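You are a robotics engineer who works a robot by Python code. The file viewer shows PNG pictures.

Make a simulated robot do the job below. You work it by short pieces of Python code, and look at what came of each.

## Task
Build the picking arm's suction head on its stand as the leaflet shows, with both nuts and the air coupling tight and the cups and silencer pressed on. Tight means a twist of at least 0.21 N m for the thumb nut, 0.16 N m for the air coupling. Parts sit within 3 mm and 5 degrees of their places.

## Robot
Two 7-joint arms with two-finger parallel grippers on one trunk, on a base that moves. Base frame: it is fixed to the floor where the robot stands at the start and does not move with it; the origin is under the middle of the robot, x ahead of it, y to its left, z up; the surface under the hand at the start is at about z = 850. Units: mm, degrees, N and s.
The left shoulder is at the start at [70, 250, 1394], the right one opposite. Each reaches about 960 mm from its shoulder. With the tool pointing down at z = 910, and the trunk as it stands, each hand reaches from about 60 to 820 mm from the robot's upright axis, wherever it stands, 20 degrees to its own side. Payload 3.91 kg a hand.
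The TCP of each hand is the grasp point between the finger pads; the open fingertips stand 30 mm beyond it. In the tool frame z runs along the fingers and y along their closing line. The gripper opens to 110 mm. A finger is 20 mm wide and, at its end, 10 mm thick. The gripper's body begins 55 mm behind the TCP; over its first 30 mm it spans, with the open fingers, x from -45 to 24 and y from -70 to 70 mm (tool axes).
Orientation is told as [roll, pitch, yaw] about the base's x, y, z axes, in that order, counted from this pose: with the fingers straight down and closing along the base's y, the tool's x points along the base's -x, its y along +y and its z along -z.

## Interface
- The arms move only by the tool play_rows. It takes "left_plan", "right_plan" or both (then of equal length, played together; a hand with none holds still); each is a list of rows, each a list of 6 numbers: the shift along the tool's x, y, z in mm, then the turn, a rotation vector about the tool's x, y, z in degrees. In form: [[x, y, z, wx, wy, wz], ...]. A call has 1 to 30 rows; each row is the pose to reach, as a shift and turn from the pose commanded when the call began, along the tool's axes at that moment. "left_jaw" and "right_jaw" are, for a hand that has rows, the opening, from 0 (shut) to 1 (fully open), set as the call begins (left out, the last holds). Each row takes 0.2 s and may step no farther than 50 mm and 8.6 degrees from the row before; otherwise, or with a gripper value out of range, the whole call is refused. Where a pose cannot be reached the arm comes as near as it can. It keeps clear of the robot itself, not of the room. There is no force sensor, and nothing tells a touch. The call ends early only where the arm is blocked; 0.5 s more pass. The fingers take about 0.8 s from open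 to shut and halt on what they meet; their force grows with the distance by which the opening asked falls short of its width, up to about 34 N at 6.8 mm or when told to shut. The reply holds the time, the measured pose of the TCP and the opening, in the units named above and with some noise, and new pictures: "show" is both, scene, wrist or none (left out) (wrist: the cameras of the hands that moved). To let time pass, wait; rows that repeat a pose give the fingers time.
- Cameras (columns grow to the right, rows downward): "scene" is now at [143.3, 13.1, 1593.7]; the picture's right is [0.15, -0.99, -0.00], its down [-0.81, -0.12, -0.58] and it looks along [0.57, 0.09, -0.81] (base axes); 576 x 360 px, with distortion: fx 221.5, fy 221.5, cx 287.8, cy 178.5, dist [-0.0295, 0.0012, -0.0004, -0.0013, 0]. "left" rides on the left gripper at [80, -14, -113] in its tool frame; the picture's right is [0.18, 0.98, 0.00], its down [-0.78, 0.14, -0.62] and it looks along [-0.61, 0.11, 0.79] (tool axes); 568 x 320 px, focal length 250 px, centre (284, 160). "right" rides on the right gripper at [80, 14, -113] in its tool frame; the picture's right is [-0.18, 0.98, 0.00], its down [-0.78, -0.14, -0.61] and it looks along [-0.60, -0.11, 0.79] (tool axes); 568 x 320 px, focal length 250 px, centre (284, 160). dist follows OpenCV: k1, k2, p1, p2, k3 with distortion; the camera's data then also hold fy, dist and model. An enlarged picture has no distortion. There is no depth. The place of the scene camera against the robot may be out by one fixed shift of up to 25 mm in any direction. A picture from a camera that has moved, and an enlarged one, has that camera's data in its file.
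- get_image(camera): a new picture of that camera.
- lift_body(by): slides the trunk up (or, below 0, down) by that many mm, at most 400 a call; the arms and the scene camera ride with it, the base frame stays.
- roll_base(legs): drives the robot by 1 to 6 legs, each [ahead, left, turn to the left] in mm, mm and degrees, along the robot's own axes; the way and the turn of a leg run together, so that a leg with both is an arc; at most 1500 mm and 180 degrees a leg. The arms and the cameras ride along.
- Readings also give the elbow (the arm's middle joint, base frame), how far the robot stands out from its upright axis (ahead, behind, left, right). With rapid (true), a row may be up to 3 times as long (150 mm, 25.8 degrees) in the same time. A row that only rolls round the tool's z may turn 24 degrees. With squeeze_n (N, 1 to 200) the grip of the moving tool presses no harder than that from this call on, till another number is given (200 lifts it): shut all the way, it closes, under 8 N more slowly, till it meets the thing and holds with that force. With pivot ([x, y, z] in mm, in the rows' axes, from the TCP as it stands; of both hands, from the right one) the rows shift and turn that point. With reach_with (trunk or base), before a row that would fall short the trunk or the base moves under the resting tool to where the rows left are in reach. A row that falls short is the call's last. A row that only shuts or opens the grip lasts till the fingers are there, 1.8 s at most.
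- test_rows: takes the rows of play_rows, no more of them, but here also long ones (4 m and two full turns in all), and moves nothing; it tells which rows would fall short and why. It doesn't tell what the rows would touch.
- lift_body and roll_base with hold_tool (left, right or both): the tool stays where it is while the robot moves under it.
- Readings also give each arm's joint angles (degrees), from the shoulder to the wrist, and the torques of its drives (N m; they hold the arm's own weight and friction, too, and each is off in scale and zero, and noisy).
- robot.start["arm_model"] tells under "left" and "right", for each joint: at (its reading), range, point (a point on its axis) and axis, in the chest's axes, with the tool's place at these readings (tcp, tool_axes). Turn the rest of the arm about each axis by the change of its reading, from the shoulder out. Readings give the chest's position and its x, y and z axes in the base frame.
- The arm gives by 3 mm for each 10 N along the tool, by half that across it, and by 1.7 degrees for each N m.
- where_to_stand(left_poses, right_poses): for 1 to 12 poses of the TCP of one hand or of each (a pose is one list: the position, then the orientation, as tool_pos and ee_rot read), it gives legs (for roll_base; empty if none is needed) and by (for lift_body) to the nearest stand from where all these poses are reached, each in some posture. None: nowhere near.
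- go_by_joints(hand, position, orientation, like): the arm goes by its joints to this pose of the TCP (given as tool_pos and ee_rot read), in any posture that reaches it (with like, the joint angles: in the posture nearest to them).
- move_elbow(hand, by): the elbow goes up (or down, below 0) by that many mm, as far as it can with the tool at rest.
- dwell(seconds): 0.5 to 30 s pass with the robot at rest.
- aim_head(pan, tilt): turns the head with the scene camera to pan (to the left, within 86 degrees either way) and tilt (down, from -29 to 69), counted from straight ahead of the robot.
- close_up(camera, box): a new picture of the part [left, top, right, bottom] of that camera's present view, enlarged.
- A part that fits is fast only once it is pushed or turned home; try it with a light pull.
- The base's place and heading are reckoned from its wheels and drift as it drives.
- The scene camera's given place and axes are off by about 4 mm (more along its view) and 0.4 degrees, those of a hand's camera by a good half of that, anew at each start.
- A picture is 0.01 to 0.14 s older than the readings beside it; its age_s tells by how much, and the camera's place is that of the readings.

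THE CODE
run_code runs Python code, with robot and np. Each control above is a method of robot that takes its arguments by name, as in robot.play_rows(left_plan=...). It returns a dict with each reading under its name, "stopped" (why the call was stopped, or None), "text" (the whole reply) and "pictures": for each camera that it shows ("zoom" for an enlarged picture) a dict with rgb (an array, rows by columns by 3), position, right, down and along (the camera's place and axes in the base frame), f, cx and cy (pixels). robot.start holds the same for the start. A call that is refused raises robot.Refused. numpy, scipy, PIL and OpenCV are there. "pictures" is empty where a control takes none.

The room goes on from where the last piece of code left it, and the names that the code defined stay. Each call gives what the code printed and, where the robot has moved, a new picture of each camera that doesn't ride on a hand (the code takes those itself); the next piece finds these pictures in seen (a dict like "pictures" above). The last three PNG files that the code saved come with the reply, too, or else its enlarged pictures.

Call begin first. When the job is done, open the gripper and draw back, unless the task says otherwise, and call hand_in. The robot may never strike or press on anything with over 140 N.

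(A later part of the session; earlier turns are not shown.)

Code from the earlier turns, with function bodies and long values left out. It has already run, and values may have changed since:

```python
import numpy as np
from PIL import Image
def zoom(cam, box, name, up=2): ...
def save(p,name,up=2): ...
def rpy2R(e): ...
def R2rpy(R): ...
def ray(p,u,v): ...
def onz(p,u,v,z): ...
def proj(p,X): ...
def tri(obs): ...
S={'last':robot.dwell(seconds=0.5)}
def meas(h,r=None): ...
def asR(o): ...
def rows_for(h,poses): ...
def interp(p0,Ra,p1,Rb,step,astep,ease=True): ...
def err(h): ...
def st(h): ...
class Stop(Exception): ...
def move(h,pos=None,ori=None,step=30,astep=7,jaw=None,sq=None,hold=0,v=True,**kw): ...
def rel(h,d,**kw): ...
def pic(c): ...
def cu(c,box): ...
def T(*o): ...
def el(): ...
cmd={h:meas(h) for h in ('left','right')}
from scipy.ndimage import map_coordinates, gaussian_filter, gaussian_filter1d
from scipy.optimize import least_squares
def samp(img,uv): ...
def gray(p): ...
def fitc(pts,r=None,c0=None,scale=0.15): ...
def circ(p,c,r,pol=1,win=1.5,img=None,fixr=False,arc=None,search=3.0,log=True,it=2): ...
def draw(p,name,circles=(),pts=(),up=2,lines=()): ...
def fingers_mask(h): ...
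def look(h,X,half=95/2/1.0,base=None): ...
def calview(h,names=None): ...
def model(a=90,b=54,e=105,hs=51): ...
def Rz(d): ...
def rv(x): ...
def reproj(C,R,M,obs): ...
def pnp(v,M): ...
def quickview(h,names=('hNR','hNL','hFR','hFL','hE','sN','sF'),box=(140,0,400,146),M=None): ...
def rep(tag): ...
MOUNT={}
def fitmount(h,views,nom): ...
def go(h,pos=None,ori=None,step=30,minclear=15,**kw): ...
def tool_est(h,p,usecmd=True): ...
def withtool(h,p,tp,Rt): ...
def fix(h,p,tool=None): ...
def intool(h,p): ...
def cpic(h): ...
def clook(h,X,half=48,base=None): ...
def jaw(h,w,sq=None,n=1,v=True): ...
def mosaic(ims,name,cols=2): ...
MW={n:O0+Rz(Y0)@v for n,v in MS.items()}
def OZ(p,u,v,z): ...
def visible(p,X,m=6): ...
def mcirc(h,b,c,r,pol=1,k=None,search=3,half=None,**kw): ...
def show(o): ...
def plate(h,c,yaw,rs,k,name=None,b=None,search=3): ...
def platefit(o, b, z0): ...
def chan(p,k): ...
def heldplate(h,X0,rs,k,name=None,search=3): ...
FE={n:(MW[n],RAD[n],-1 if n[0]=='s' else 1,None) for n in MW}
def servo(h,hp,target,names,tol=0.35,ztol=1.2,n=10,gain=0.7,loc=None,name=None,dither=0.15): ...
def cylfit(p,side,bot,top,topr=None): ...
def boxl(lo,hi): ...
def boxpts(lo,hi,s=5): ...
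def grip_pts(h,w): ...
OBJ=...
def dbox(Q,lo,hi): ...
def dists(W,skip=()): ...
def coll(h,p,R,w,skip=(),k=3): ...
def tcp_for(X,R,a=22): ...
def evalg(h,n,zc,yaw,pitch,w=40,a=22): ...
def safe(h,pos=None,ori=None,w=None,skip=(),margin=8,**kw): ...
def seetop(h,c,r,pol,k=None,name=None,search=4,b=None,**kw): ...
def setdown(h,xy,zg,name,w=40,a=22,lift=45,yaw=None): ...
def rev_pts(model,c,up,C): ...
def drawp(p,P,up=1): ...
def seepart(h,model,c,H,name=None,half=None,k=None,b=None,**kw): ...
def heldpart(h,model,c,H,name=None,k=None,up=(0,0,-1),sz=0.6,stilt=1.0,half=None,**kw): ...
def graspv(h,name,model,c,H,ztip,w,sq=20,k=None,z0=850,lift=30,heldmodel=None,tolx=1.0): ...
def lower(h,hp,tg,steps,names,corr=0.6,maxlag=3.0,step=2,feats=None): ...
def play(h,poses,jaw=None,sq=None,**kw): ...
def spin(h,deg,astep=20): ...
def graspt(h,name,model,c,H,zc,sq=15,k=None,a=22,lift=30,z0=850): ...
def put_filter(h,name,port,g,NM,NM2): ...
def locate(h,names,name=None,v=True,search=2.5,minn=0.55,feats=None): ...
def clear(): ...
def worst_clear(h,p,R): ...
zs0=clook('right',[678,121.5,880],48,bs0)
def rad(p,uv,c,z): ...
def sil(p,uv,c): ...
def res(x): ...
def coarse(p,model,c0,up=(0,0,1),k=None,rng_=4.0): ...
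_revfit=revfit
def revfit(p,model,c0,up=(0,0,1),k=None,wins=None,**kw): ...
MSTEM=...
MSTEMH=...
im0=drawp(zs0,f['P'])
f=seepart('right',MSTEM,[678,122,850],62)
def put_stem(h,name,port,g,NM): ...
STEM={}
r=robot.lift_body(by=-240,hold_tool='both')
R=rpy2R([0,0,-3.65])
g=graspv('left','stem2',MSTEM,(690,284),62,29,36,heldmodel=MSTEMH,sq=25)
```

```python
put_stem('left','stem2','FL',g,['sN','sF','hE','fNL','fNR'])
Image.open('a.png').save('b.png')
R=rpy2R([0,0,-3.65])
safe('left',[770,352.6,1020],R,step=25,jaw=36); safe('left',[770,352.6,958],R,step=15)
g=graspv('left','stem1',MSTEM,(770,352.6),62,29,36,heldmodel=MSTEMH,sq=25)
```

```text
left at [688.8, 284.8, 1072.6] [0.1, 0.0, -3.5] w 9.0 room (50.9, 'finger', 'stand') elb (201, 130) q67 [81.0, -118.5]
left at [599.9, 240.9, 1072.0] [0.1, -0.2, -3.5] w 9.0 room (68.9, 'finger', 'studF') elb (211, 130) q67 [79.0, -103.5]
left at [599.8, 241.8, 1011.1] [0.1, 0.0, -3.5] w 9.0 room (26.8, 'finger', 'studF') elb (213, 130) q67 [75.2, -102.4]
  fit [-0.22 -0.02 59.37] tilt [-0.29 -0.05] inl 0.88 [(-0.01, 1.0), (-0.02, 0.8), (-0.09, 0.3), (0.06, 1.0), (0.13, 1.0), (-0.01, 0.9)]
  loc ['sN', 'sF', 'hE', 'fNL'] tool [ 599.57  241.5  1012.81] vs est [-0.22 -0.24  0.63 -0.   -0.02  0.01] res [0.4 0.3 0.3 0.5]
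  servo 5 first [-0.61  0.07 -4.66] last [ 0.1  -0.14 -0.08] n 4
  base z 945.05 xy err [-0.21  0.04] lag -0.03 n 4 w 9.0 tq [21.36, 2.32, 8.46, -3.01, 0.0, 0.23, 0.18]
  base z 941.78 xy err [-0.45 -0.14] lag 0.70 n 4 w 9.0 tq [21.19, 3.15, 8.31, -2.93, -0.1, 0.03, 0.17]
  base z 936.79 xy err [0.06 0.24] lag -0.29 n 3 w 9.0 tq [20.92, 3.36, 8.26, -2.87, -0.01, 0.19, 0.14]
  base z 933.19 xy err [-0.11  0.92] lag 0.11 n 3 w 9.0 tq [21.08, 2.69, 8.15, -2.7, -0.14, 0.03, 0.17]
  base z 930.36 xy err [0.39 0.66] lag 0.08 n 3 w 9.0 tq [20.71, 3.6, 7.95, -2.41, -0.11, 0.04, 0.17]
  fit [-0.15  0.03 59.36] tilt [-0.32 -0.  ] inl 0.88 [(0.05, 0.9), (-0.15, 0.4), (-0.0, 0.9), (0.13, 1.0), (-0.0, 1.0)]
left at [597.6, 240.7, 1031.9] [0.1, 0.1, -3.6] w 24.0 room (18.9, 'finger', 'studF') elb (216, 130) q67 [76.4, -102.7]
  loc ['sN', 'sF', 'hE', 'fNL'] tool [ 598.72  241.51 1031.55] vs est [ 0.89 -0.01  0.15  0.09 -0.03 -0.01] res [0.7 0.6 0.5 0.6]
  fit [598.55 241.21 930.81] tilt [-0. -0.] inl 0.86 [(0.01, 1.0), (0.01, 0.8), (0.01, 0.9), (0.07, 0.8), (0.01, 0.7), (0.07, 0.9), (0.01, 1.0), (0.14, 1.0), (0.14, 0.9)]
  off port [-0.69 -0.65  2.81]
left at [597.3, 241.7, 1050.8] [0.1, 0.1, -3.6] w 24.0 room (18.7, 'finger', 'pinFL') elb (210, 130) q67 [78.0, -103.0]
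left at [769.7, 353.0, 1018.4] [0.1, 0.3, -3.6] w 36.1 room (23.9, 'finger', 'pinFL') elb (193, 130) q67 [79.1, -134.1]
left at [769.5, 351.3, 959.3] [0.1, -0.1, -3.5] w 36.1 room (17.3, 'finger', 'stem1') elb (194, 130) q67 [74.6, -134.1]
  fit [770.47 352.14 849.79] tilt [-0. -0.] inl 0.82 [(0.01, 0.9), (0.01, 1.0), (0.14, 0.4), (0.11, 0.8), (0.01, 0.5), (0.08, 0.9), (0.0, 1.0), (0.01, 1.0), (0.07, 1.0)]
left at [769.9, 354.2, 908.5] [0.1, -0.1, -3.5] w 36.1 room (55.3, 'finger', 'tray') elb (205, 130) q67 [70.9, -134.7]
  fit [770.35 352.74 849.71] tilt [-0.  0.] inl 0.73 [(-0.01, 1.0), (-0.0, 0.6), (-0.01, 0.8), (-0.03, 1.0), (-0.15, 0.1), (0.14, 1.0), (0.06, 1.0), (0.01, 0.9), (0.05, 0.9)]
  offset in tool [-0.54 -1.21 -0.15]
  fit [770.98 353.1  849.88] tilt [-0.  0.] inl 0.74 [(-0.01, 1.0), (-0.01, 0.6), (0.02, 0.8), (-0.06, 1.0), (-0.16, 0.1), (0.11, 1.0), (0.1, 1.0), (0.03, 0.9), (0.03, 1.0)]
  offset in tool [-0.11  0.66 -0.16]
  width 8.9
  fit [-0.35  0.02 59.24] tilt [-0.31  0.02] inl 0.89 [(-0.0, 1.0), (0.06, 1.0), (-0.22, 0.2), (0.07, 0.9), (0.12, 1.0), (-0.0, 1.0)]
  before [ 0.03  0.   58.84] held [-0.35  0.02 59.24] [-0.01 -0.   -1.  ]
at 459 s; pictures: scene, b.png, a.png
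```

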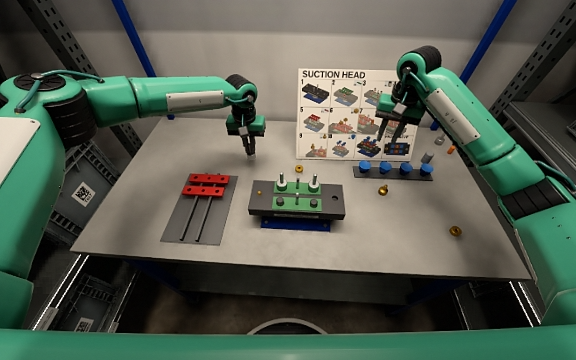

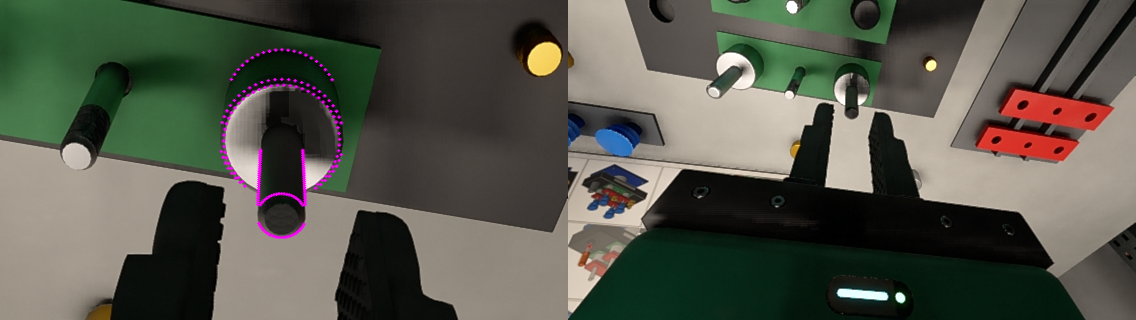

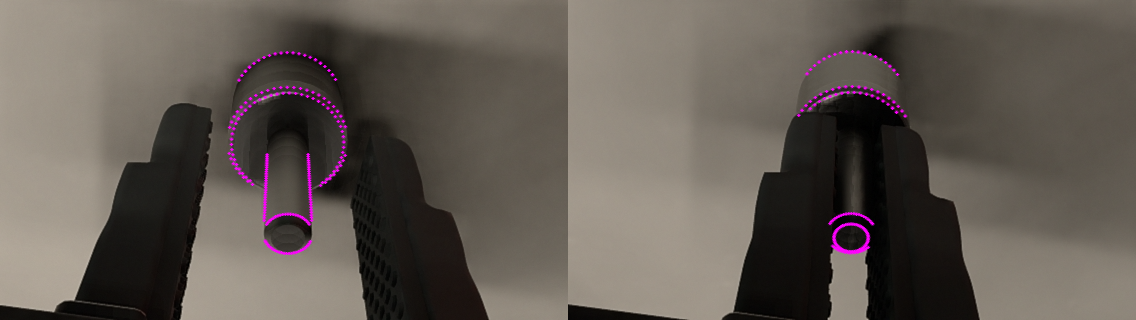

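```python
def put_stem(h,name,port,g,NM):
    del OBJ[name]; hp=g['c'].copy(); hp[1]*=0.3; R=rpy2R([0,0,-3.65])
    tg=FE['f'+port][0]*0.7+MW['h'+port]*0.3; tg[2]=949
    safe(h,np.r_[cmd[h][0][:2],1072],R,step=20)
    safe(h,np.r_[tg[:2],1072],step=30)
    safe(h,tg+[0,0,5]-R@hp,step=15)
    g1=heldpart(h,MSTEMH,hp,62); assert np.linalg.norm(g1['c']-hp)<1.2
    locate(h,NM)
    e=servo(h,hp,tg,NM,tol=0.4); assert np.linalg.norm(e[:2])<0.9
    P,lag=lower(h,hp,tg*0.5+MW['h'+port]*0.5,[4,4,4,4],NM,maxlag=1.8)
    assert P[2]<934.8
    servo(h,hp,MW['h'+port]+[0,0,3.8],NM,tol=0.4,ztol=0.9,n=7)
    g2=heldpart(h,MSTEMH[1:],hp,62); assert abs(g2['c'][2]-hp[2])<1.5
    jaw(h,24,v=False)
    safe(h,cmd[h][0]+[0,0,42],step=8,skip=('stand',))
    tp,Rt=locate(h,NM); b1=withtool(h,pic(h),tp,Rt)
    f=seepart(h,MSTEM,MW['h'+port]+[0,0,3],62,'a.png',b=b1,sz=0.3); print('  off port',f['c']-MW['h'+port])
    OBJ['cap'+port]=(*MW['h'+port][:2],15,954); OBJ['pin'+port]=(*MW['h'+port][:2],5,993); del OBJ['fil'+port]; del FE['f'+port]; STEM[port]=f['c']
    safe(h,np.r_[cmd[h][0][:2],1050],step=15)
put_stem('left','stem1','NL',g,['sN','sF','hE','fNR'])
safe('left',[700,410,1050],step=30)
for yw,pt in ((-25,-35),(-25,-30),(-30,-35)): evalg('right','stem4',896,yw,pt,w=26)
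```

```text
left at [772.0, 351.4, 1072.2] [0.1, -0.2, -3.4] w 8.9 room (69.1, 'finger', 'table') elb (193, 128) q67 [83.3, -134.5]
left at [546.1, 244.3, 1071.1] [0.1, -0.2, -3.4] w 8.9 room (49.2, 'finger', 'pinFL') elb (202, 128) q67 [78.5, -96.0]
left at [545.3, 244.7, 1013.1] [0.2, -0.2, -3.4] w 8.9 room (27.1, 'finger', 'studN') elb (208, 127) q67 [74.2, -94.4]
  fit [-0.46 -0.02 59.6 ] tilt [-0.48 -0.08] inl 0.89 [(-0.01, 1.0), (0.06, 1.0), (-0.15, 0.2), (-0.0, 1.0), (0.13, 0.9), (-0.0, 1.0)]
  loc ['sN', 'sF', 'hE', 'fNR'] tool [ 544.99  244.91 1013.1 ] vs est [-0.27 -0.3  -0.34  0.01  0.01 -0.03] res [0.1 0.2 0.3 0.4]
  servo 2 first [ 0.06  0.36 -4.86] last [ 0.    0.21 -0.18] n 4
  base z 946.03 xy err [0.18 0.46] lag 0.84 n 4 w 8.9 tq [19.51, 2.26, 8.16, -3.09, -0.02, 0.19, 0.13]
  base z 941.83 xy err [-0.    0.03] lag 0.64 n 3 w 8.9 tq [19.69, 3.52, 7.67, -2.74, -0.11, 0.03, 0.14]
  base z 937.60 xy err [-0.44  0.44] lag 0.42 n 3 w 8.9 tq [19.53, 2.42, 8.03, -2.95, -0.1, 0.09, 0.17]
  base z 934.20 xy err [ 1.04 -0.57] lag 1.01 n 3 w 8.9 tq [19.79, 2.24, 7.8, -2.55, -0.12, 0.02, 0.17]
  servo 4 first [ 0.91 -0.61 -2.39] last [ 0.43 -0.09  0.11] n 3
  fit [-0.48 -0.11 59.32] tilt [-0.27 -0.13] inl 0.88 [(-0.01, 1.0), (-0.16, 0.2), (0.06, 1.0), (-0.14, 1.0), (0.06, 1.0)]
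left at [545.4, 246.1, 1032.6] [0.2, -0.2, -3.4] w 24.1 room (19.8, 'finger', 'studN') elb (202, 127) q67 [75.6, -95.0]
  loc ['sN', 'sF', 'hE', 'fNR'] tool [ 544.87  245.93 1033.4 ] vs est [-0.32 -0.55  0.02  0.04  0.01 -0.07] res [0.2 0.4 0.5 0.3]
  fit [544.8  245.52 931.  ] tilt [-0.  0.] inl 0.93 [(-0.01, 0.9), (-0.0, 1.0), (0.14, 1.0), (0.01, 1.0), (0.01, 0.8), (0.06, 1.0), (-0.06, 1.0), (0.13, 1.0), (0.08, 1.0)]
  off port [-0.56  0.23  3.  ]
left at [544.4, 244.7, 1050.3] [0.2, -0.2, -3.4] w 24.1 room (19.4, 'finger', 'pinNL') elb (201, 127) q67 [76.9, -95.3]
left at [700.5, 410.3, 1051.2] [0.0, -0.2, -3.5] w 24.1 room (27.0, 'finger', 'pinNL') elb (115, 128) q67 [80.4, -129.1]
stem4 -25 -35 [(25.7, 'finger', 'orange'), (38.1, 'cam', 'sil'), (56.0, 'cam', 'cup4')] elbow,reach [ 81. 718.]
stem4 -25 -30 [(27.4, 'finger', 'orange'), (50.7, 'cam', 'sil'), (58.1, 'finger', 'post')] elbow,reach [ 96. 731.]
stem4 -30 -35 [(24.7, 'finger', 'orange'), (37.1, 'cam', 'sil'), (54.2, 'body', 'leaflet')] elbow,reach [ 86. 718.]
at 475 s; pictures: scene, a.png
```

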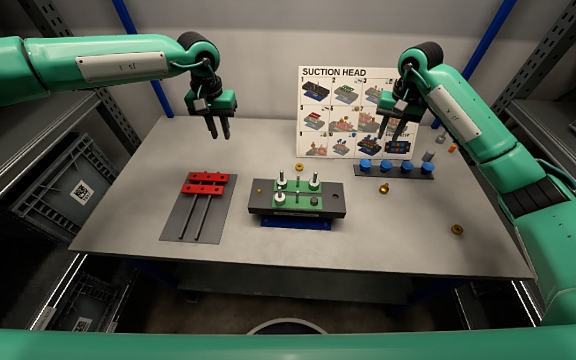

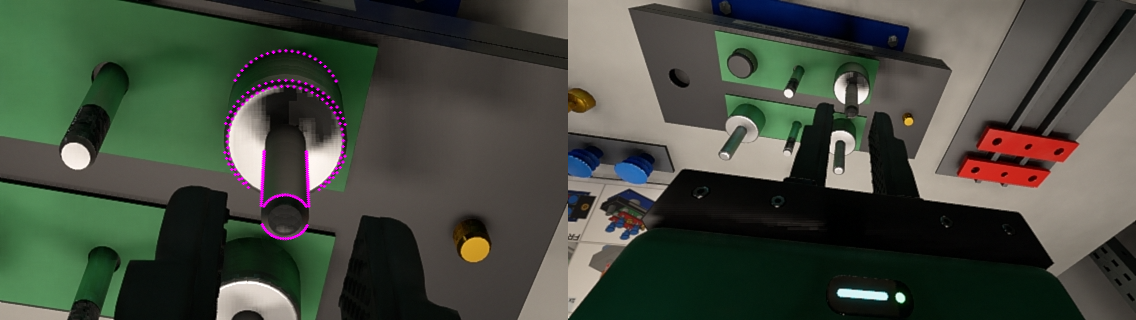

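```python
R=rpy2R([0,-30,-25]); P=tcp_for([882,-381,892],R)
W0=np.array([790,-200,1000]); W1=P+[-25,25,80]
print(robot.test_rows(right_plan=rows_for('right',[(W0,rpy2R([0,-20,-25])),(W1,R),(P,R)]))['text'])
safe('right',[770,-180,1010],[0,-15,-25],step=20)
safe('right',[810,-310,1000],[0,-25,-25],step=20)
safe('right',P+[0,0,50],R,step=15)
zg=graspt('right','stem4',MSTEM,(882,-381),62,892,sq=25)
```

```text
every row is in reach
right at [769.7, -178.3, 1010.0] [0.1, -14.9, -24.8] w 30.2 room (47.9, 'finger', 'leaflet') elb (114, 65) q67 [92.8, -127.6]
right at [809.7, -308.4, 1001.8] [0.1, -24.9, -24.9] w 30.2 room (25.4, 'finger', 'leaflet') elb (114, 42) q67 [77.7, -141.0]
right at [870.7, -375.5, 963.0] [0.0, -29.6, -24.9] w 30.2 room (19.1, 'finger', 'stem4') elb (114, 82) q67 [64.2, -154.3]
  fit [ 882.83 -382.07  850.07] tilt [-0. -0.] inl 0.81 [(0.01, 1.0), (0.01, 0.7), (0.05, 1.0), (0.16, 0.8), (-0.06, 0.5), (0.07, 0.8), (0.02, 1.0), (0.07, 0.9), (0.02, 1.0)]
right at [874.4, -375.4, 911.3] [-0.1, -29.6, -24.9] w 30.2 room (25.6, 'finger', 'orange') elb (114, 95) q67 [58.6, -155.7]
  fit [ 882.5  -381.1   850.22] tilt [-0.  0.] inl 0.75 [(-0.05, 1.0), (0.07, 0.7), (0.1, 1.0), (0.16, 1.0), (0.0, 0.3), (0.05, 0.6), (-0.02, 0.8), (0.09, 1.0), (0.08, 1.0)]
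  offset in tool [ 1.18 -1.57 -0.49]
  fit [ 882.8  -381.92  850.5 ] tilt [-0. -0.] inl 0.73 [(-0.11, 1.0), (0.06, 0.7), (-0.06, 1.0), (0.07, 1.0), (-0.0, 0.4), (0.12, 0.4), (0.04, 0.7), (0.1, 1.0), (0.02, 1.0)]
  offset in tool [-0.26 -0.02  1.32]
  width 9.0 zg 912.285053496957
at 487 s; pictures: scene, a.png
```

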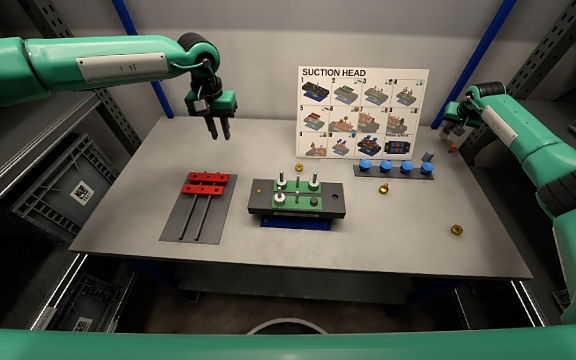

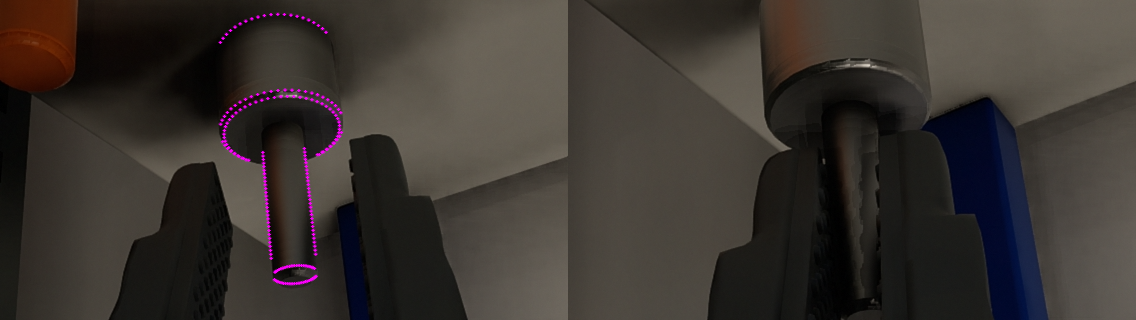

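```python
safe('right',np.r_[cmd['right'][0][:2]+[-10,10],995],step=12,skip=('stem4',))
safe('right',[820,-310,1000],step=20,skip=('stem4',))
safe('right',[770,-180,1000],step=20,skip=('stem4',))
safe('right',[680,-30,1000],step=25,skip=('stem4',))
setdown('right',(655,-10),zg,'stem4',w=36,lift=55,yaw=0)
safe('right',[655,-10,960],[0,0,-3.65],step=15)
g=graspv('right','stem4',MSTEM,(655,-10),62,29,36,heldmodel=MSTEMH,sq=25)
```

```text
right at [862.4, -368.0, 995.8] [0.1, -29.7, -24.9] w 8.9 room (50.0, 'finger', 'orange') elb (117, 71) q67 [68.5, -152.3]
right at [819.0, -308.3, 1002.0] [0.1, -29.9, -25.0] w 8.9 room (48.9, 'body', 'leaflet') elb (117, 41) q67 [73.6, -138.8]
right at [769.5, -179.2, 1002.6] [0.1, -29.9, -25.0] w 8.9 room (24.9, 'finger', 'leaflet') elb (118, 50) q67 [83.9, -120.5]
right at [680.8, -29.5, 1001.3] [0.1, -29.9, -25.0] w 8.9 room (49.9, 'finger', 'leaflet') elb (118, 86) q67 [99.3, -99.9]
right at [644.9, -9.3, 999.9] [-0.1, -29.9, 0.1] w 8.9 room (79.7, 'finger', 'stand') elb (118, 58) q67 [87.9, -118.3]
right at [643.3, -6.7, 919.0] [-0.2, -29.9, 0.0] w 8.9 room (25.4, 'body', 'stand') elb (118, 59) q67 [79.9, -116.9]
  down -0.9822887511720637
right at [644.3, -9.0, 966.7] [0.0, -30.0, 0.0] w 35.5 room (28.1, 'body', 'stand') elb (118, 55) q67 [84.2, -117.5]
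right at [653.8, -8.3, 959.9] [-0.1, 0.0, -3.8] w 35.5 room (19.2, 'finger', 'stem4') elb (118, 104) q67 [100.3, -123.8]
  fit [654.96  -8.56 849.6 ] tilt [-0.  0.] inl 0.79 [(0.0, 1.0), (0.0, 0.6), (0.05, 1.0), (0.11, 1.0), (0.14, 0.3), (0.07, 1.0), (0.02, 1.0), (0.08, 1.0), (0.07, 1.0)]
right at [654.0, -8.2, 908.6] [-0.1, -0.1, -3.5] w 35.5 room (32.1, 'finger', 'coup') elb (116, 100) q67 [95.8, -125.5]
  fit [654.6   -7.65 849.78] tilt [-0.  0.] inl 0.7 [(-0.01, 1.0), (-0.01, 0.6), (0.1, 0.9), (0.21, 0.4), (0.13, 0.1), (0.0, 1.0), (-0.01, 0.9), (0.06, 1.0), (0.07, 1.0)]
  offset in tool [ 0.16  0.59 -0.18]
  width 8.7
  fit [ 0.05 -0.07 59.21] tilt [-0.1  -0.07] inl 0.85 [(-0.02, 1.0), (0.05, 1.0), (-0.2, 0.1), (0.05, 1.0), (-0.08, 1.0), (0.08, 0.9)]
  before [ 0.28  0.   58.82] held [ 0.05 -0.07 59.21] [-0.  0. -1.]
at 507 s; pictures: scene, a.png
```

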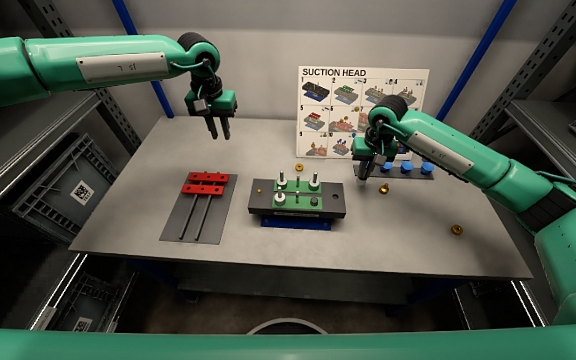

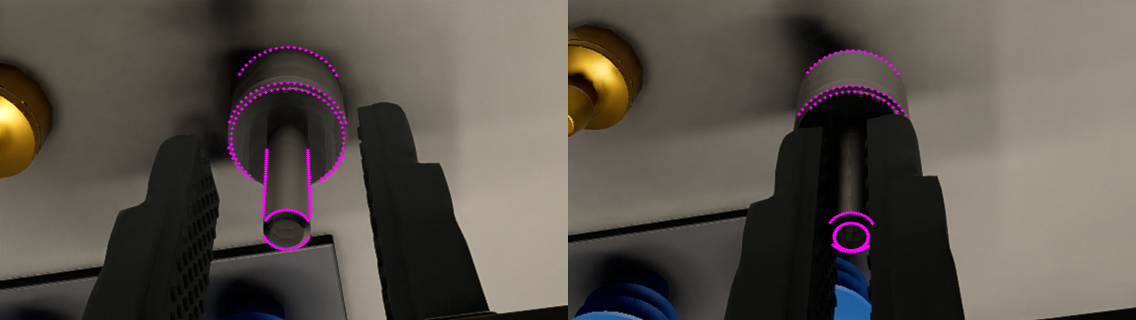

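```python
safe('right',[655,-10,990],step=15,skip=('stem4',))
r=robot.lift_body(by=140,hold_tool='both'); S['last']=r; print(r['stopped']); el()
put_stem('right','stem4','NR',g,['sN','sF','hE'])
```

```text
right at [653.6, -7.6, 990.9] [0.0, 0.2, -3.6] w 8.6 room (54.1, 'finger', 'cup1') elb (117, 100) q67 [102.5, -123.1]
None
elbows [480.4, 682.5, 1371.2] [395.7, -277.1, 1194.9] clear (129, 108) chest [77.4, 223.6, 1368.8]
right at [652.1, -7.7, 1073.8] [0.0, 0.1, -3.6] w 8.6 room (78.7, 'finger', 'stand') elb (129, 98) q67 [97.3, -123.9]
right at [537.5, 158.7, 1072.1] [-0.1, 0.1, -3.7] w 8.6 room (53.2, 'finger', 'pinFR') elb (127, 188) q67 [100.9, -95.0]
right at [539.5, 158.9, 1012.4] [-0.1, 0.1, -3.6] w 8.6 room (27.1, 'finger', 'studN') elb (127, 188) q67 [95.2, -97.5]
  fit [-0.08 -0.12 59.87] tilt [-0.38 -0.01] inl 0.9 [(-0.03, 1.0), (0.06, 1.0), (-0.09, 0.2), (0.06, 1.0), (0.14, 0.9), (0.0, 1.0)]
  loc ['sN', 'sF', 'hE'] tool [ 538.73  158.37 1011.98] vs est [-0.61 -0.37 -0.41  0.07  0.03 -0.1 ] res [0.1 0.6 0.7]
  servo 5 first [ 1.28 -2.81 -3.77] last [ 0.05 -0.05 -0.5 ] n 3
  base z 946.54 xy err [-0.01 -0.74] lag 1.03 n 3 w 8.6 tq [11.85, 0.1, 6.97, 3.3, 0.18, 0.16, -0.14]
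  base z 941.57 xy err [0.39 0.22] lag 0.07 n 2 w 8.6 tq [12.28, 1.67, 6.32, 4.36, 0.3, 0.2, -0.13]
  base z 937.86 xy err [-0.27  0.32] lag 0.36 n 2 w 8.6 tq [13.1, 1.98, 6.31, 4.93, 0.39, 0.15, -0.17]
  base z 932.86 xy err [-0.35 -0.25] lag -0.64 n 2 w 8.6 tq [12.88, -0.24, 6.37, 4.66, 0.4, 0.18, -0.25]
  servo 3 first [-0.4  -0.28 -1.05] last [-0.26  0.04 -0.45] n 2
  fit [-0.13 -0.05 59.38] tilt [-0.03 -0.01] inl 0.82 [(-0.0, 0.9), (-0.06, 0.2), (0.06, 1.0), (-0.08, 1.0), (0.06, 0.9)]
right at [540.4, 155.9, 1034.2] [0.1, -0.2, -3.5] w 23.9 room (21.6, 'finger', 'studN') elb (127, 185) q67 [96.7, -96.7]
  loc ['sN', 'sF', 'hE'] tool [ 540.04  155.43 1034.3 ] vs est [-0.28 -0.52 -0.05  0.04  0.03 -0.09] res [0.2 0.5 0.6]
  fit [539.79 155.17 931.02] tilt [-0.  0.] inl 0.96 [(-0.06, 1.0), (0.01, 0.9), (0.07, 1.0), (0.07, 1.0), (0.01, 0.9), (0.08, 0.9), (-0.06, 1.0), (0.14, 1.0), (0.14, 1.0)]
  off port [ 0.16 -0.3   3.02]
right at [540.3, 155.0, 1051.2] [0.0, -0.2, -3.5] w 23.9 room (19.5, 'finger', 'pinNR') elb (127, 183) q67 [98.1, -96.1]
at 525 s; pictures: scene, a.png
```

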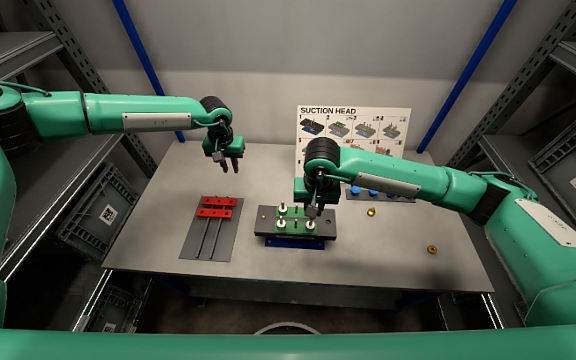

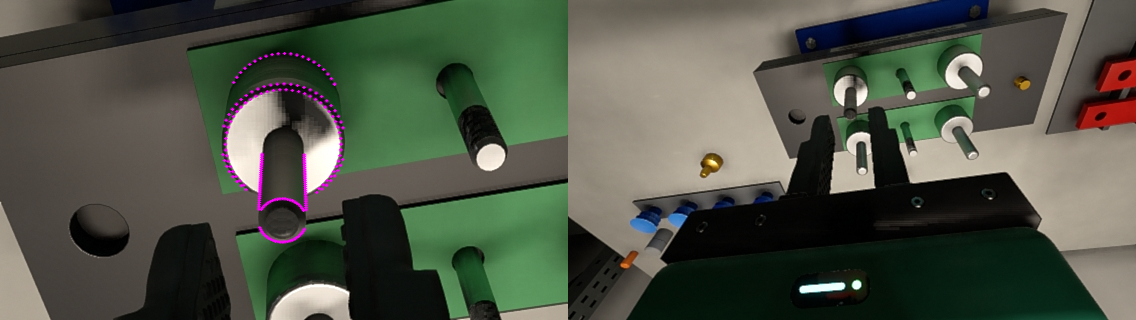

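```python
safe('right',[680,-40,1050],[0,0,-10],step=30)
safe('left',[627.2,489.3,980],[0,0,86.4],step=25,jaw=42); el()
S['last']=robot.move_elbow(hand='left',by=-100); el()
safe('left',[627.2,489.3,920],step=15)
o,b=plate('left',[627.2,489.3,875],-3.6,(6.2,4.7,6.2),'red','a.png')
x,e=platefit(o,b,875); print(x,e,'tool',b['tool'][0],'bar-tool',x[:3]-b['tool'][0])
```

```text
right at [678.7, -37.4, 1051.5] [0.0, 0.0, -10.0] w 23.9 room (27.0, 'finger', 'pinNR') elb (127, 92) q67 [90.9, -122.9]
left at [627.7, 489.0, 980.9] [0.0, 0.3, 86.4] w 42.0 room (75.0, 'finger', 'tray') elb (61, 92) q67 [62.5, -37.0]
elbows [427.7, 753.9, 1343.0] [403.9, -293.2, 1245.5] clear (61, 92) chest [76.0, 223.4, 1373.6]
elbows [385.2, 766.1, 1244.2] [403.9, -293.2, 1245.5] clear (52, 92) chest [76.9, 223.9, 1372.0]
left at [626.2, 490.0, 919.9] [0.1, 0.2, 86.6] w 42.0 room (15.0, 'finger', 'tray') elb (68, 92) q67 [74.2, -42.7]
-45 [623.27 445.63 875.  ] r 6.24 rms 0.04 n 1.00
0 [626.13 490.98 875.  ] r 4.94 rms 0.08 n 0.94
45 [629.07 536.27 875.  ] r 6.28 rms 0.07 n 0.88
[626.24 490.24 876.41  -3.67] [ 0.23 -0.35 -0.48  0.45  0.25 -0.1   1.41] tool [626.29 489.77 919.57] bar-tool [ -0.05   0.47 -43.16]
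at 533 s; pictures: scene, a.png
```

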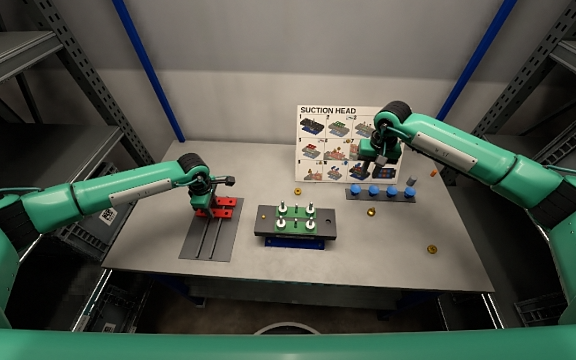

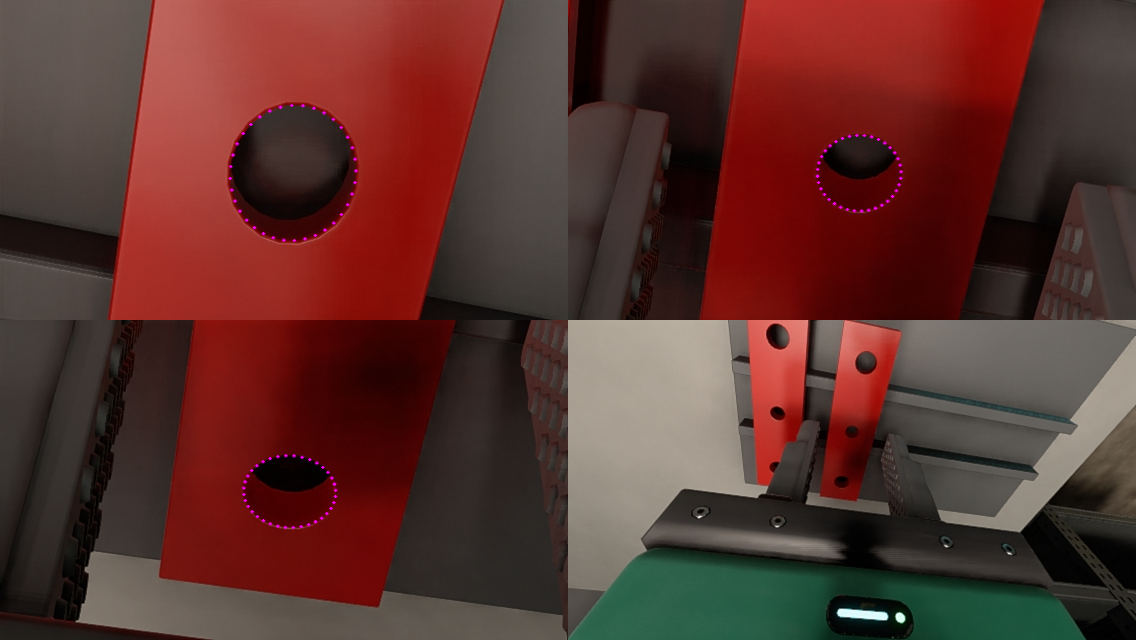

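```python
RB=(6.2,4.9,6.2)
def grab_bar(x,b):
    d=x[:3]-b['tool'][0]
    safe('left',cmd['left'][0]+[d[0],d[1],d[2]+17],step=6,skip=('tray','table'))
    o,b=plate('left',x[:3],-3.6,RB,'red'); x,e=platefit(o,b,876); d=x[:3]-b['tool'][0]; print(d)
    if abs(d[0])>0.8: rel('left',[d[0]*.8,d[1]*.8,0])
    jaw('left',0,sq=25)
    rel('left',[0,0,28],step=8)
    return heldplate('left',[0,0,17],RB,'red','a.png')
hx=grab_bar(x,b)
```

```text
left at [627.5, 490.3, 894.2] [0.1, 0.2, 86.6] w 42.0 room (79.4, 'cam', 'stand') elb (72, 92) q67 [71.8, -43.4]
-45 [624.92 444.26 876.41] r 6.19 rms 0.04 n 1.00
0 [627.65 489.45 876.41] r 5.08 rms 0.12 n 0.71
45 [630.74 534.04 876.41] r 6.17 rms 0.14 n 0.78
[  0.79  -1.1  -17.89]
left t 535.3 pos [627.3, 490.1, 894.3] rot [-0.1, 0.0, 86.6] w 31.6 err [0.15 0.33 0.46] [-0.01 -0.1   0.2 ] q [56.0, 45.6, -85.2, 92.9, -115.7, 71.7, -43.3]
left t 536.6 pos [626.0, 491.1, 923.0] rot [-0.1, 0.0, 86.6] w 31.6 err [-1.15  1.33  1.16] [-0.01 -0.1   0.2 ] q [57.8, 46.9, -84.3, 95.7, -114.3, 74.3, -42.6]
['[46.43 -0.02 17.  ] r 6.15 rms 0.04 n 0.94', '[ 2.13 -0.4  17.  ] r 4.42 rms 0.15 n 0.67', '[-42.9   -0.41  17.  ] r 6.26 rms 0.08 n 0.82']
held xyz,yaw,tilt [ 0.49  0.01 19.76  0.4   1.32] res 2.5
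at 537 s; pictures: scene, a.png
```

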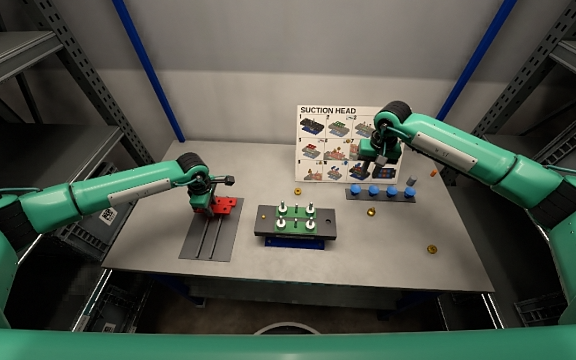

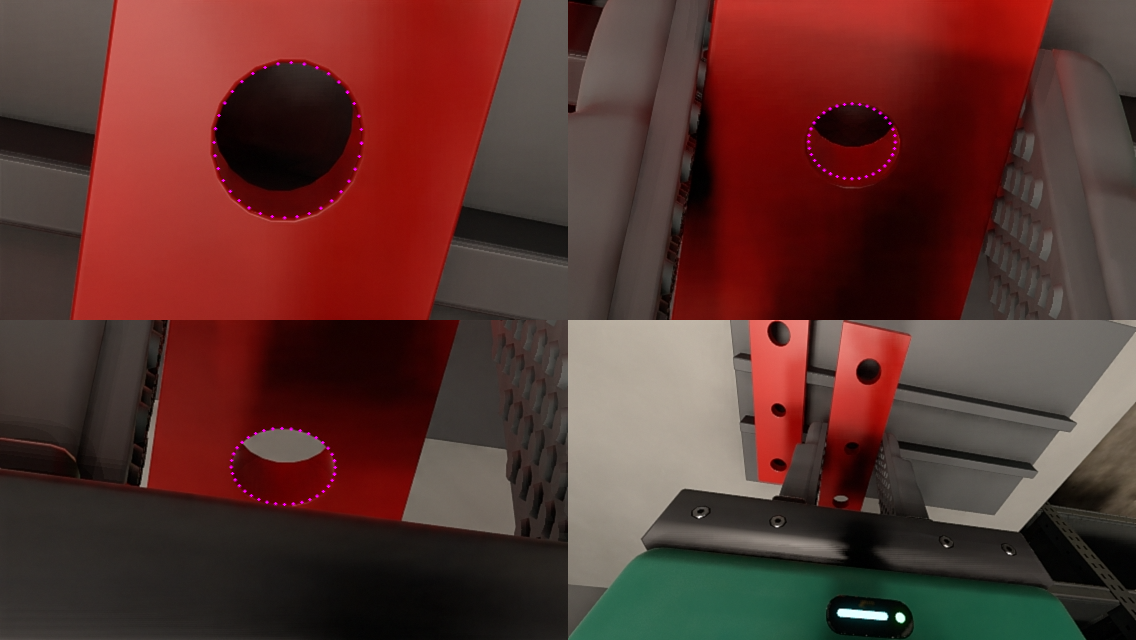

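```python
def heldbar(h,z0=18,name=None):
    b=intool(h,pic(h)); out=[]; ims=[]
    for s in (45,-45):
        o,z=mcirc(h,b,np.array([s+0.5,0,z0]),6.2,1,'red',search=2.5,win=0.8); out.append(o); ims.append(draw(z,None,[(o['c'],o['r'])],up=1))
    C=b['position']; k=90/np.linalg.norm(out[0]['c']-out[1]['c']); A,B=[C+(o['c']-C)*k for o in out]
    if name: mosaic(ims,name)
    yaw=np.degrees(np.arctan2((A-B)[1],(A-B)[0])); print('  bar',(A+B)/2,'yaw',round(yaw,2),[show(o) for o in out]); return (A+B)/2,yaw
MSTUD=[('arc',3.15,50.4,-180,174,0),('arc',4,49.5,110,250,0),('sil',4,36,47,1,0),('sil',4,36,47,-1,0)]
MPIN=[('arc',5,60.5,-60,60,1),('arc',5,60.5,110,250,0),('arc',3.5,62,-180,174,0),('sil',5,44,57,1,0),('sil',5,44,57,-1,0)]
REV={}
for p_ in STEM: REV['p'+p_]=(STEM[p_]*[1,1,0]+[0,0,931],MPIN,62,None)
for s_ in ('sN','sF'): REV['r'+s_]=(MW[s_]*[1,1,0]+[0,0,928],MSTUD,50.4,None)
def locate(h,names,name=None,v=True,search=2.5,minn=0.55,feats=None):
    b=cpic(h); tp,Rt=b['tool']; obs=[]; ims=[]
    for n in names:
        if n in REV:
            c0,model,H,k=REV[n]; top=c0+[0,0,H]
            if not visible(b,top,15): continue
            z=clook(h,top-[0,0,5],48,b); f=revfit(z,model,c0,k=k,v=False,sz=0.01)
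            good=f['inl']>0.72; c=top; oc=f['c']+[0,0,H]
            if name: ims.append(drawp(z,f['P'] if good else f['P'][:1]))
        else:
            c,r,pol,k=FE[n][:4]
            o,z=mcirc(h,b,c,r,pol,k,search=search)
            good=o is not None and o['n']>(minn if r>5 else 0.8) and abs(o['r']-r)<(0.3 if r>5 else 0.2) and o['rms']<0.15
            if z is not None and name: ims.append(draw(z,None,[(o['c'],o['r'])] if good else [],up=1))
            if good: oc=o['c']
        if good: obs.append((n,Rt.T@(oc-b['position']),c))
    m=MOUNT[h][0]
    def res(x):
        R=rv(x[3:])@Rt; C=tp+x[:3]+R@m; e=[]
        for n,d,c in obs:
            d=R@d; e+=list((C+d*(c[2]-C[2])/d[2]-c)[:2]/(0.15 if n[0]=='p' else 0.08))
        return np.r_[e,x[:3]/0.6,x[3:]/0.07]
    while True:
        s=least_squares(res,np.zeros(6),loss='soft_l1',f_scale=2)
        e=np.linalg.norm(s.fun[:-6].reshape(-1,2),axis=1)
        if len(obs)>2 and e.max()>6: obs.pop(int(e.argmax()))
        else: break
    T_=(tp+s.x[:3],rv(s.x[3:])@Rt)
    if name: mosaic(ims[:5]+[b['rgb']],name)
    if v: print('  loc',[o[0] for o in obs],'tool',T_[0],'vs est',s.x,'res',e.round(1))
    S['loc']=T_; S['nloc']=len(obs)
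    return T_
hb,yb=heldbar('left')
safe('left',[627,470,1050],step=25)
safe('left',[596.4,198,1050],[0,0,86.35+yb*0.5],step=30)
safe('left',[596.4,198,1030],step=10)
NM=['pNR','pNL','rsN','hE']
tp,Rt=locate('left',NM,'a.png'); print(tp+Rt@hb,STEM)
```

```text
bar [ 1.19 -0.12 17.99] yaw 0.26 ['[46.18  0.09 18.  ] r 6.20 rms 0.05 n 0.96', '[-43.83  -0.33  18.  ] r 6.29 rms 0.10 n 0.76']
left at [625.8, 471.3, 1049.9] [-0.1, 0.0, 86.6] w 31.6 room (28.5, 'finger', 'tray') elb (53, 90) q67 [86.3, -37.7]
left at [599.8, 200.1, 1050.6] [-0.1, 0.0, 86.6] w 31.6 room (28.3, 'finger', 'pinFL') elb (249, 90) q67 [92.7, -14.1]
left at [599.0, 198.8, 1029.8] [-0.1, 0.0, 86.6] w 31.6 room (24.6, 'finger', 'studF') elb (251, 90) q67 [90.9, -14.7]
  loc [] tool [ 598.32  198.98 1030.04] vs est [0. 0. 0. 0. 0. 0.] res []
[ 598.41  197.8  1012.05] {'FR': array([593.78, 152.  , 930.8 ]), 'FL': array([598.55, 241.21, 930.81]), 'NL': array([544.8 , 245.52, 931.  ]), 'NR': array([539.79, 155.17, 931.02])}
at 543 s; pictures: scene, a.png
```

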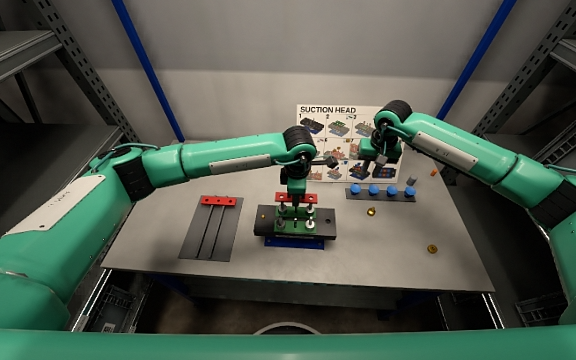

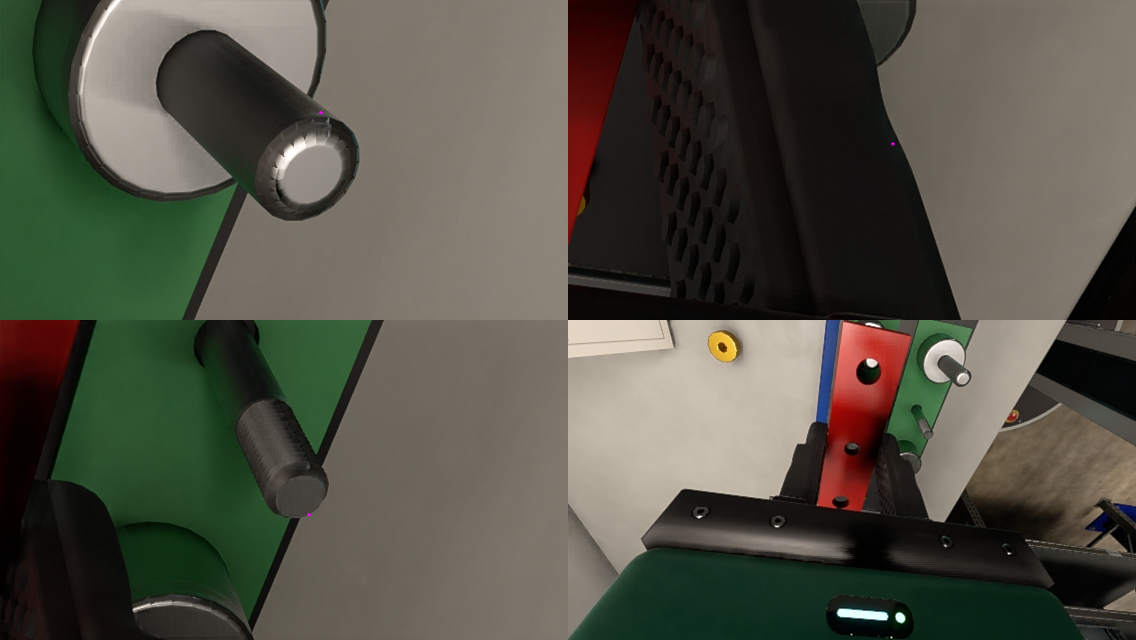

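```python
b=cpic('left'); ims=[]
for n in ('pNR','rsN'):
    c0,model,H,k=REV[n]; z=clook('left',c0+[0,0,H-12],48,b); f=revfit(z,model,c0,sz=0.01); ims.append(drawp(z,f['P'])); print(f['c']-c0)
z=clook('left',REV['pNR'][0]+[0,0,30],56,b); f=revfit(z,MSTEM,REV['pNR'][0],sz=0.01); ims.append(drawp(z,f['P'])); print(f['c']-REV['pNR'][0])
mosaic(ims,'a.png')
```

```text
fit [539.16 154.78 931.  ] tilt [-0.  0.] inl 0.56 [(0.09, 0.4), (-0.2, 0.4), (0.12, 0.6), (0.19, 0.5), (0.06, 1.0)]
[-0.63 -0.39 -0.  ]
  fit [542.09 199.54 928.  ] tilt [0. 0.] inl 0.74 [(-0.11, 0.6), (0.07, 1.0), (0.04, 0.8), (0.14, 0.8)]
[-0.4  -0.83 -0.  ]
  fit [538.83 154.95 931.  ] tilt [-0. -0.] inl 0.67 [(0.21, 0.1), (-0.15, 0.4), (0.04, 0.9), (0.09, 0.8), (0.03, 0.7), (-0.11, 0.2), (0.0, 1.0), (0.17, 0.9), (0.04, 1.0)]
[-0.96 -0.22 -0.  ]
at 543 s; pictures: a.png
```

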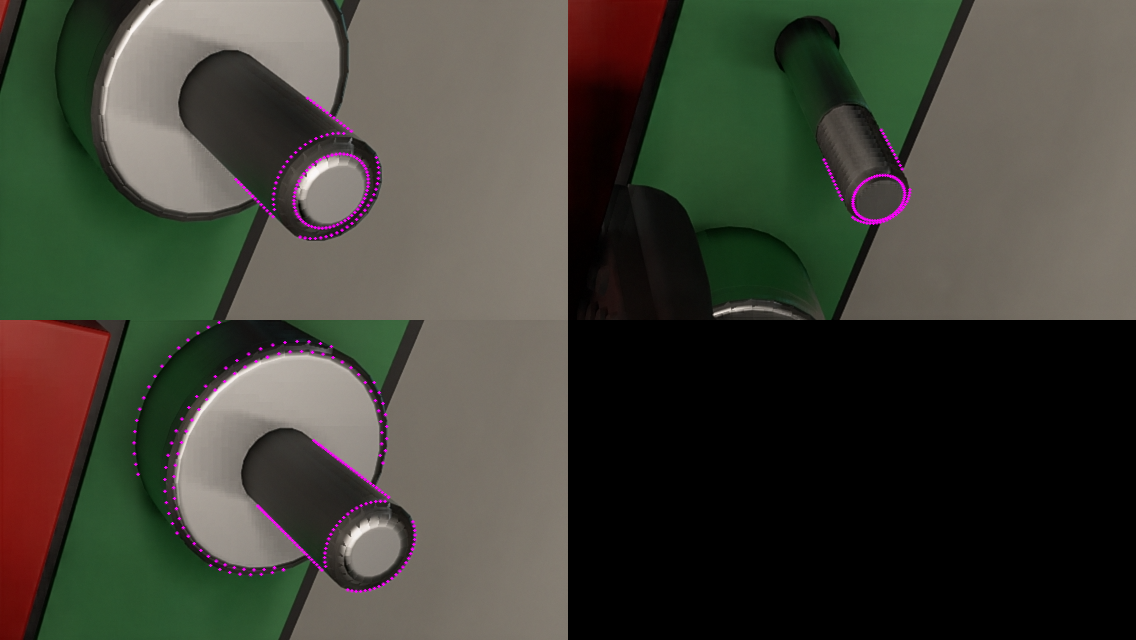

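```python
MPIN=[('arc',4.95,60.5,-60,60,1),('arc',4.95,60.5,110,250,0),('sil',4.92,38,57,1,0),('sil',4.92,38,57,-1,0)]
MSTUD=[('arc',3.15,50.4,-180,174,0),('arc',3.9,49.3,110,250,0),('sil',3.92,34,47,1,0),('sil',3.92,34,47,-1,0)]
for p_ in STEM: REV['p'+p_]=(STEM[p_]*[1,1,0]+[0,0,931],MPIN,62,None)
for s_ in ('sN','sF'): REV['r'+s_]=(MW[s_]*[1,1,0]+[0,0,928],MSTUD,50.4,None)
import inspect
locate_src_thr=0.6
_rf=revfit
def revfit(*a,**k):
    f=_rf(*a,**k); f['inl0']=f['inl']
    if k.get('sz')==0.01: f['inl']+=0.12   # landmark fits: accept from 0.60
    return f
NM=['pNR','rsN','hE']
tp,Rt=locate('left',NM,'a.png')
tg=(STEM['FR']+STEM['FL'])/2*0.6+MW['sF']*0.4; tg[2]=993+3+8
yawp=np.degrees(np.arctan2(*(STEM['FL']-STEM['FR'])[[1,0]])); print('pins yaw',yawp,'bar yaw',R2rpy(Rt)[2]-yb,tg)
move('left',None,Rz((yawp+86.35)/2-(R2rpy(Rt)[2]-yb))@cmd['left'][1],v=False)
e=servo('left',hb,tg,NM,tol=0.35); tp,Rt=S['loc']; print('bar yaw',R2rpy(Rt)[2]-yb,R2rpy(Rt))
b=withtool('left',pic('left'),tp,Rt); save(clook('left',STEM['FR']*[1,1,0]+[0,0,1000],48,b),'b.png',1)
```

```text
loc ['pNR', 'rsN'] tool [ 599.13  199.3  1030.37] vs est [0.81 0.33 0.33 0.04 0.01 0.04] res [2.7 1. ]
pins yaw 86.93714014739571 bar yaw 86.37787923473734 [ 596.25  196.74 1004.  ]
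  servo 3 first [-2.34 -1.26 -8.38] last [ 0.03  0.03 -0.38] n 2
bar yaw 86.8842939840089 [-0.08 -0.13 87.15]
at 544 s; pictures: scene, a.png, b.png
```

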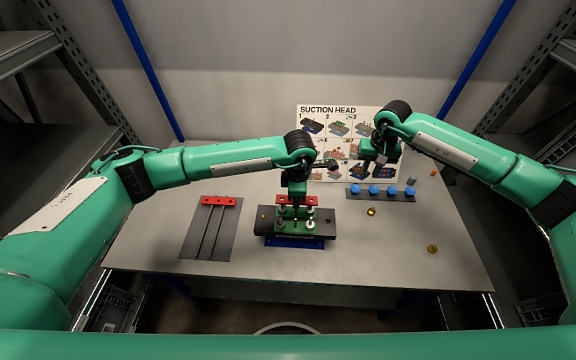

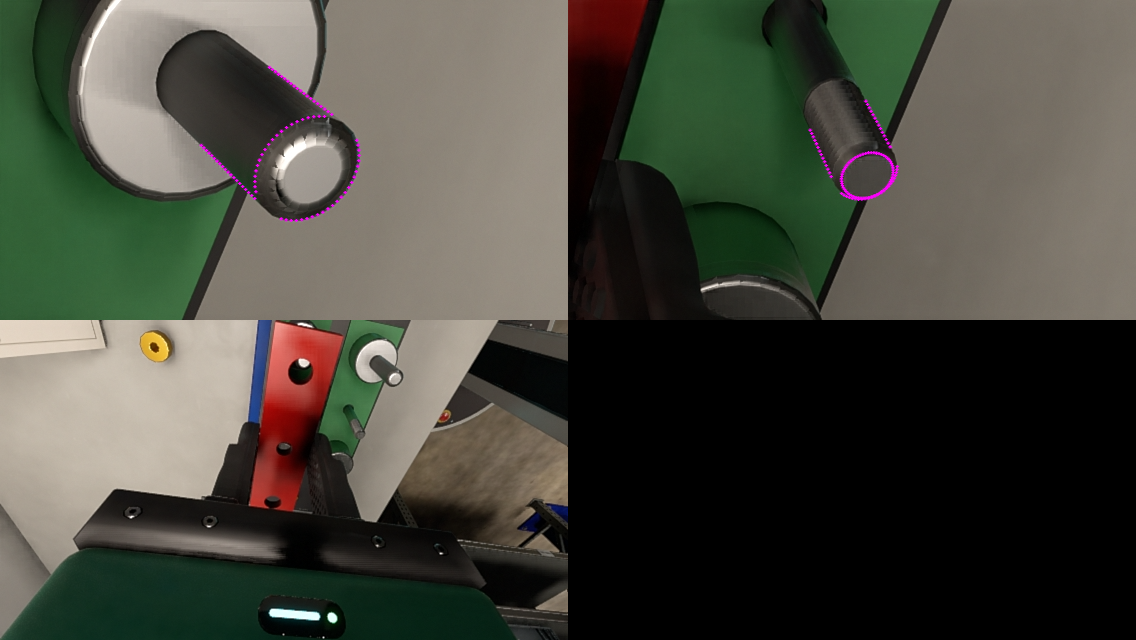

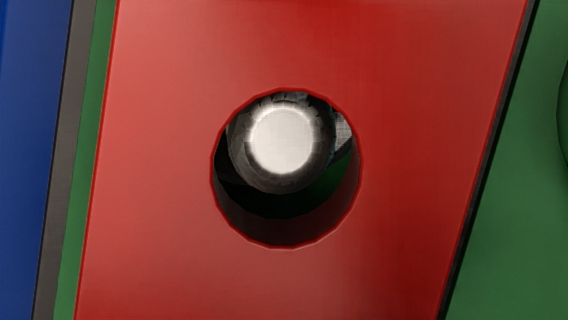

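```python
P,lag=lower('left',hb,tg,[4,4,6],NM,maxlag=2)
assert lag<2
e=servo('left',hb,np.r_[MW['sF'][:2],988.5],NM,tol=0.45,n=5)
P,lag=lower('left',hb,MW['sF'],[4,4,6,6,4,2],NM,maxlag=2)
heldbar('left',name='b.png')
save(pic('left'),'a.png')
```

```text
base z 1000.60 xy err [ 0.35 -0.05] lag 0.22 n 2 w 31.6 tq [20.46, 0.06, 8.26, 2.6, -0.11, -0.02, 0.11]
  base z 996.03 xy err [ 0.61 -0.2 ] lag -0.35 n 2 w 31.6 tq [20.39, 0.22, 7.96, 2.44, -0.15, -0.04, 0.14]
  base z 990.62 xy err [ 1.07 -0.04] lag 0.25 n 2 w 31.6 tq [20.72, 1.2, 8.15, 3.08, -0.12, -0.03, 0.16]
  servo 3 first [ 1.2   0.16 -2.11] last [-0.05  0.37  0.16] n 2
  base z 984.87 xy err [ 0.43 -0.19] lag 0.54 n 2 w 31.6 tq [20.41, 0.09, 7.97, 2.63, -0.15, 0.03, 0.16]
  base z 982.21 xy err [-1.11  0.81] lag 1.87 n 2 w 31.6 tq [20.37, 1.13, 8.2, 2.75, -0.08, -0.01, 0.13]
  base z 975.30 xy err [ 0.91 -0.71] lag 0.97 n 2 w 31.6 tq [20.3, 0.43, 7.9, 2.55, -0.14, -0.02, 0.12]
  base z 968.59 xy err [0.41 0.13] lag 0.26 n 2 w 31.6 tq [21.17, 1.18, 8.48, 3.3, -0.03, 0.12, 0.13]
  base z 964.14 xy err [-0.22 -0.11] lag -0.19 n 2 w 31.6 tq [20.36, -0.02, 7.8, 3.01, -0.14, 0.0, 0.13]
  base z 962.61 xy err [-0.19 -0.21] lag 0.28 n 2 w 31.6 tq [20.46, -0.18, 7.92, 2.93, -0.16, 0.01, 0.15]
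  bar [ 1.05 -0.04 18.  ] yaw 0.22 ['[46.05  0.13 18.  ] r 6.33 rms 0.10 n 0.78', '[-43.95  -0.21  18.  ] r 6.27 rms 0.05 n 0.75']
at 554 s; pictures: scene, b.png, a.png
```

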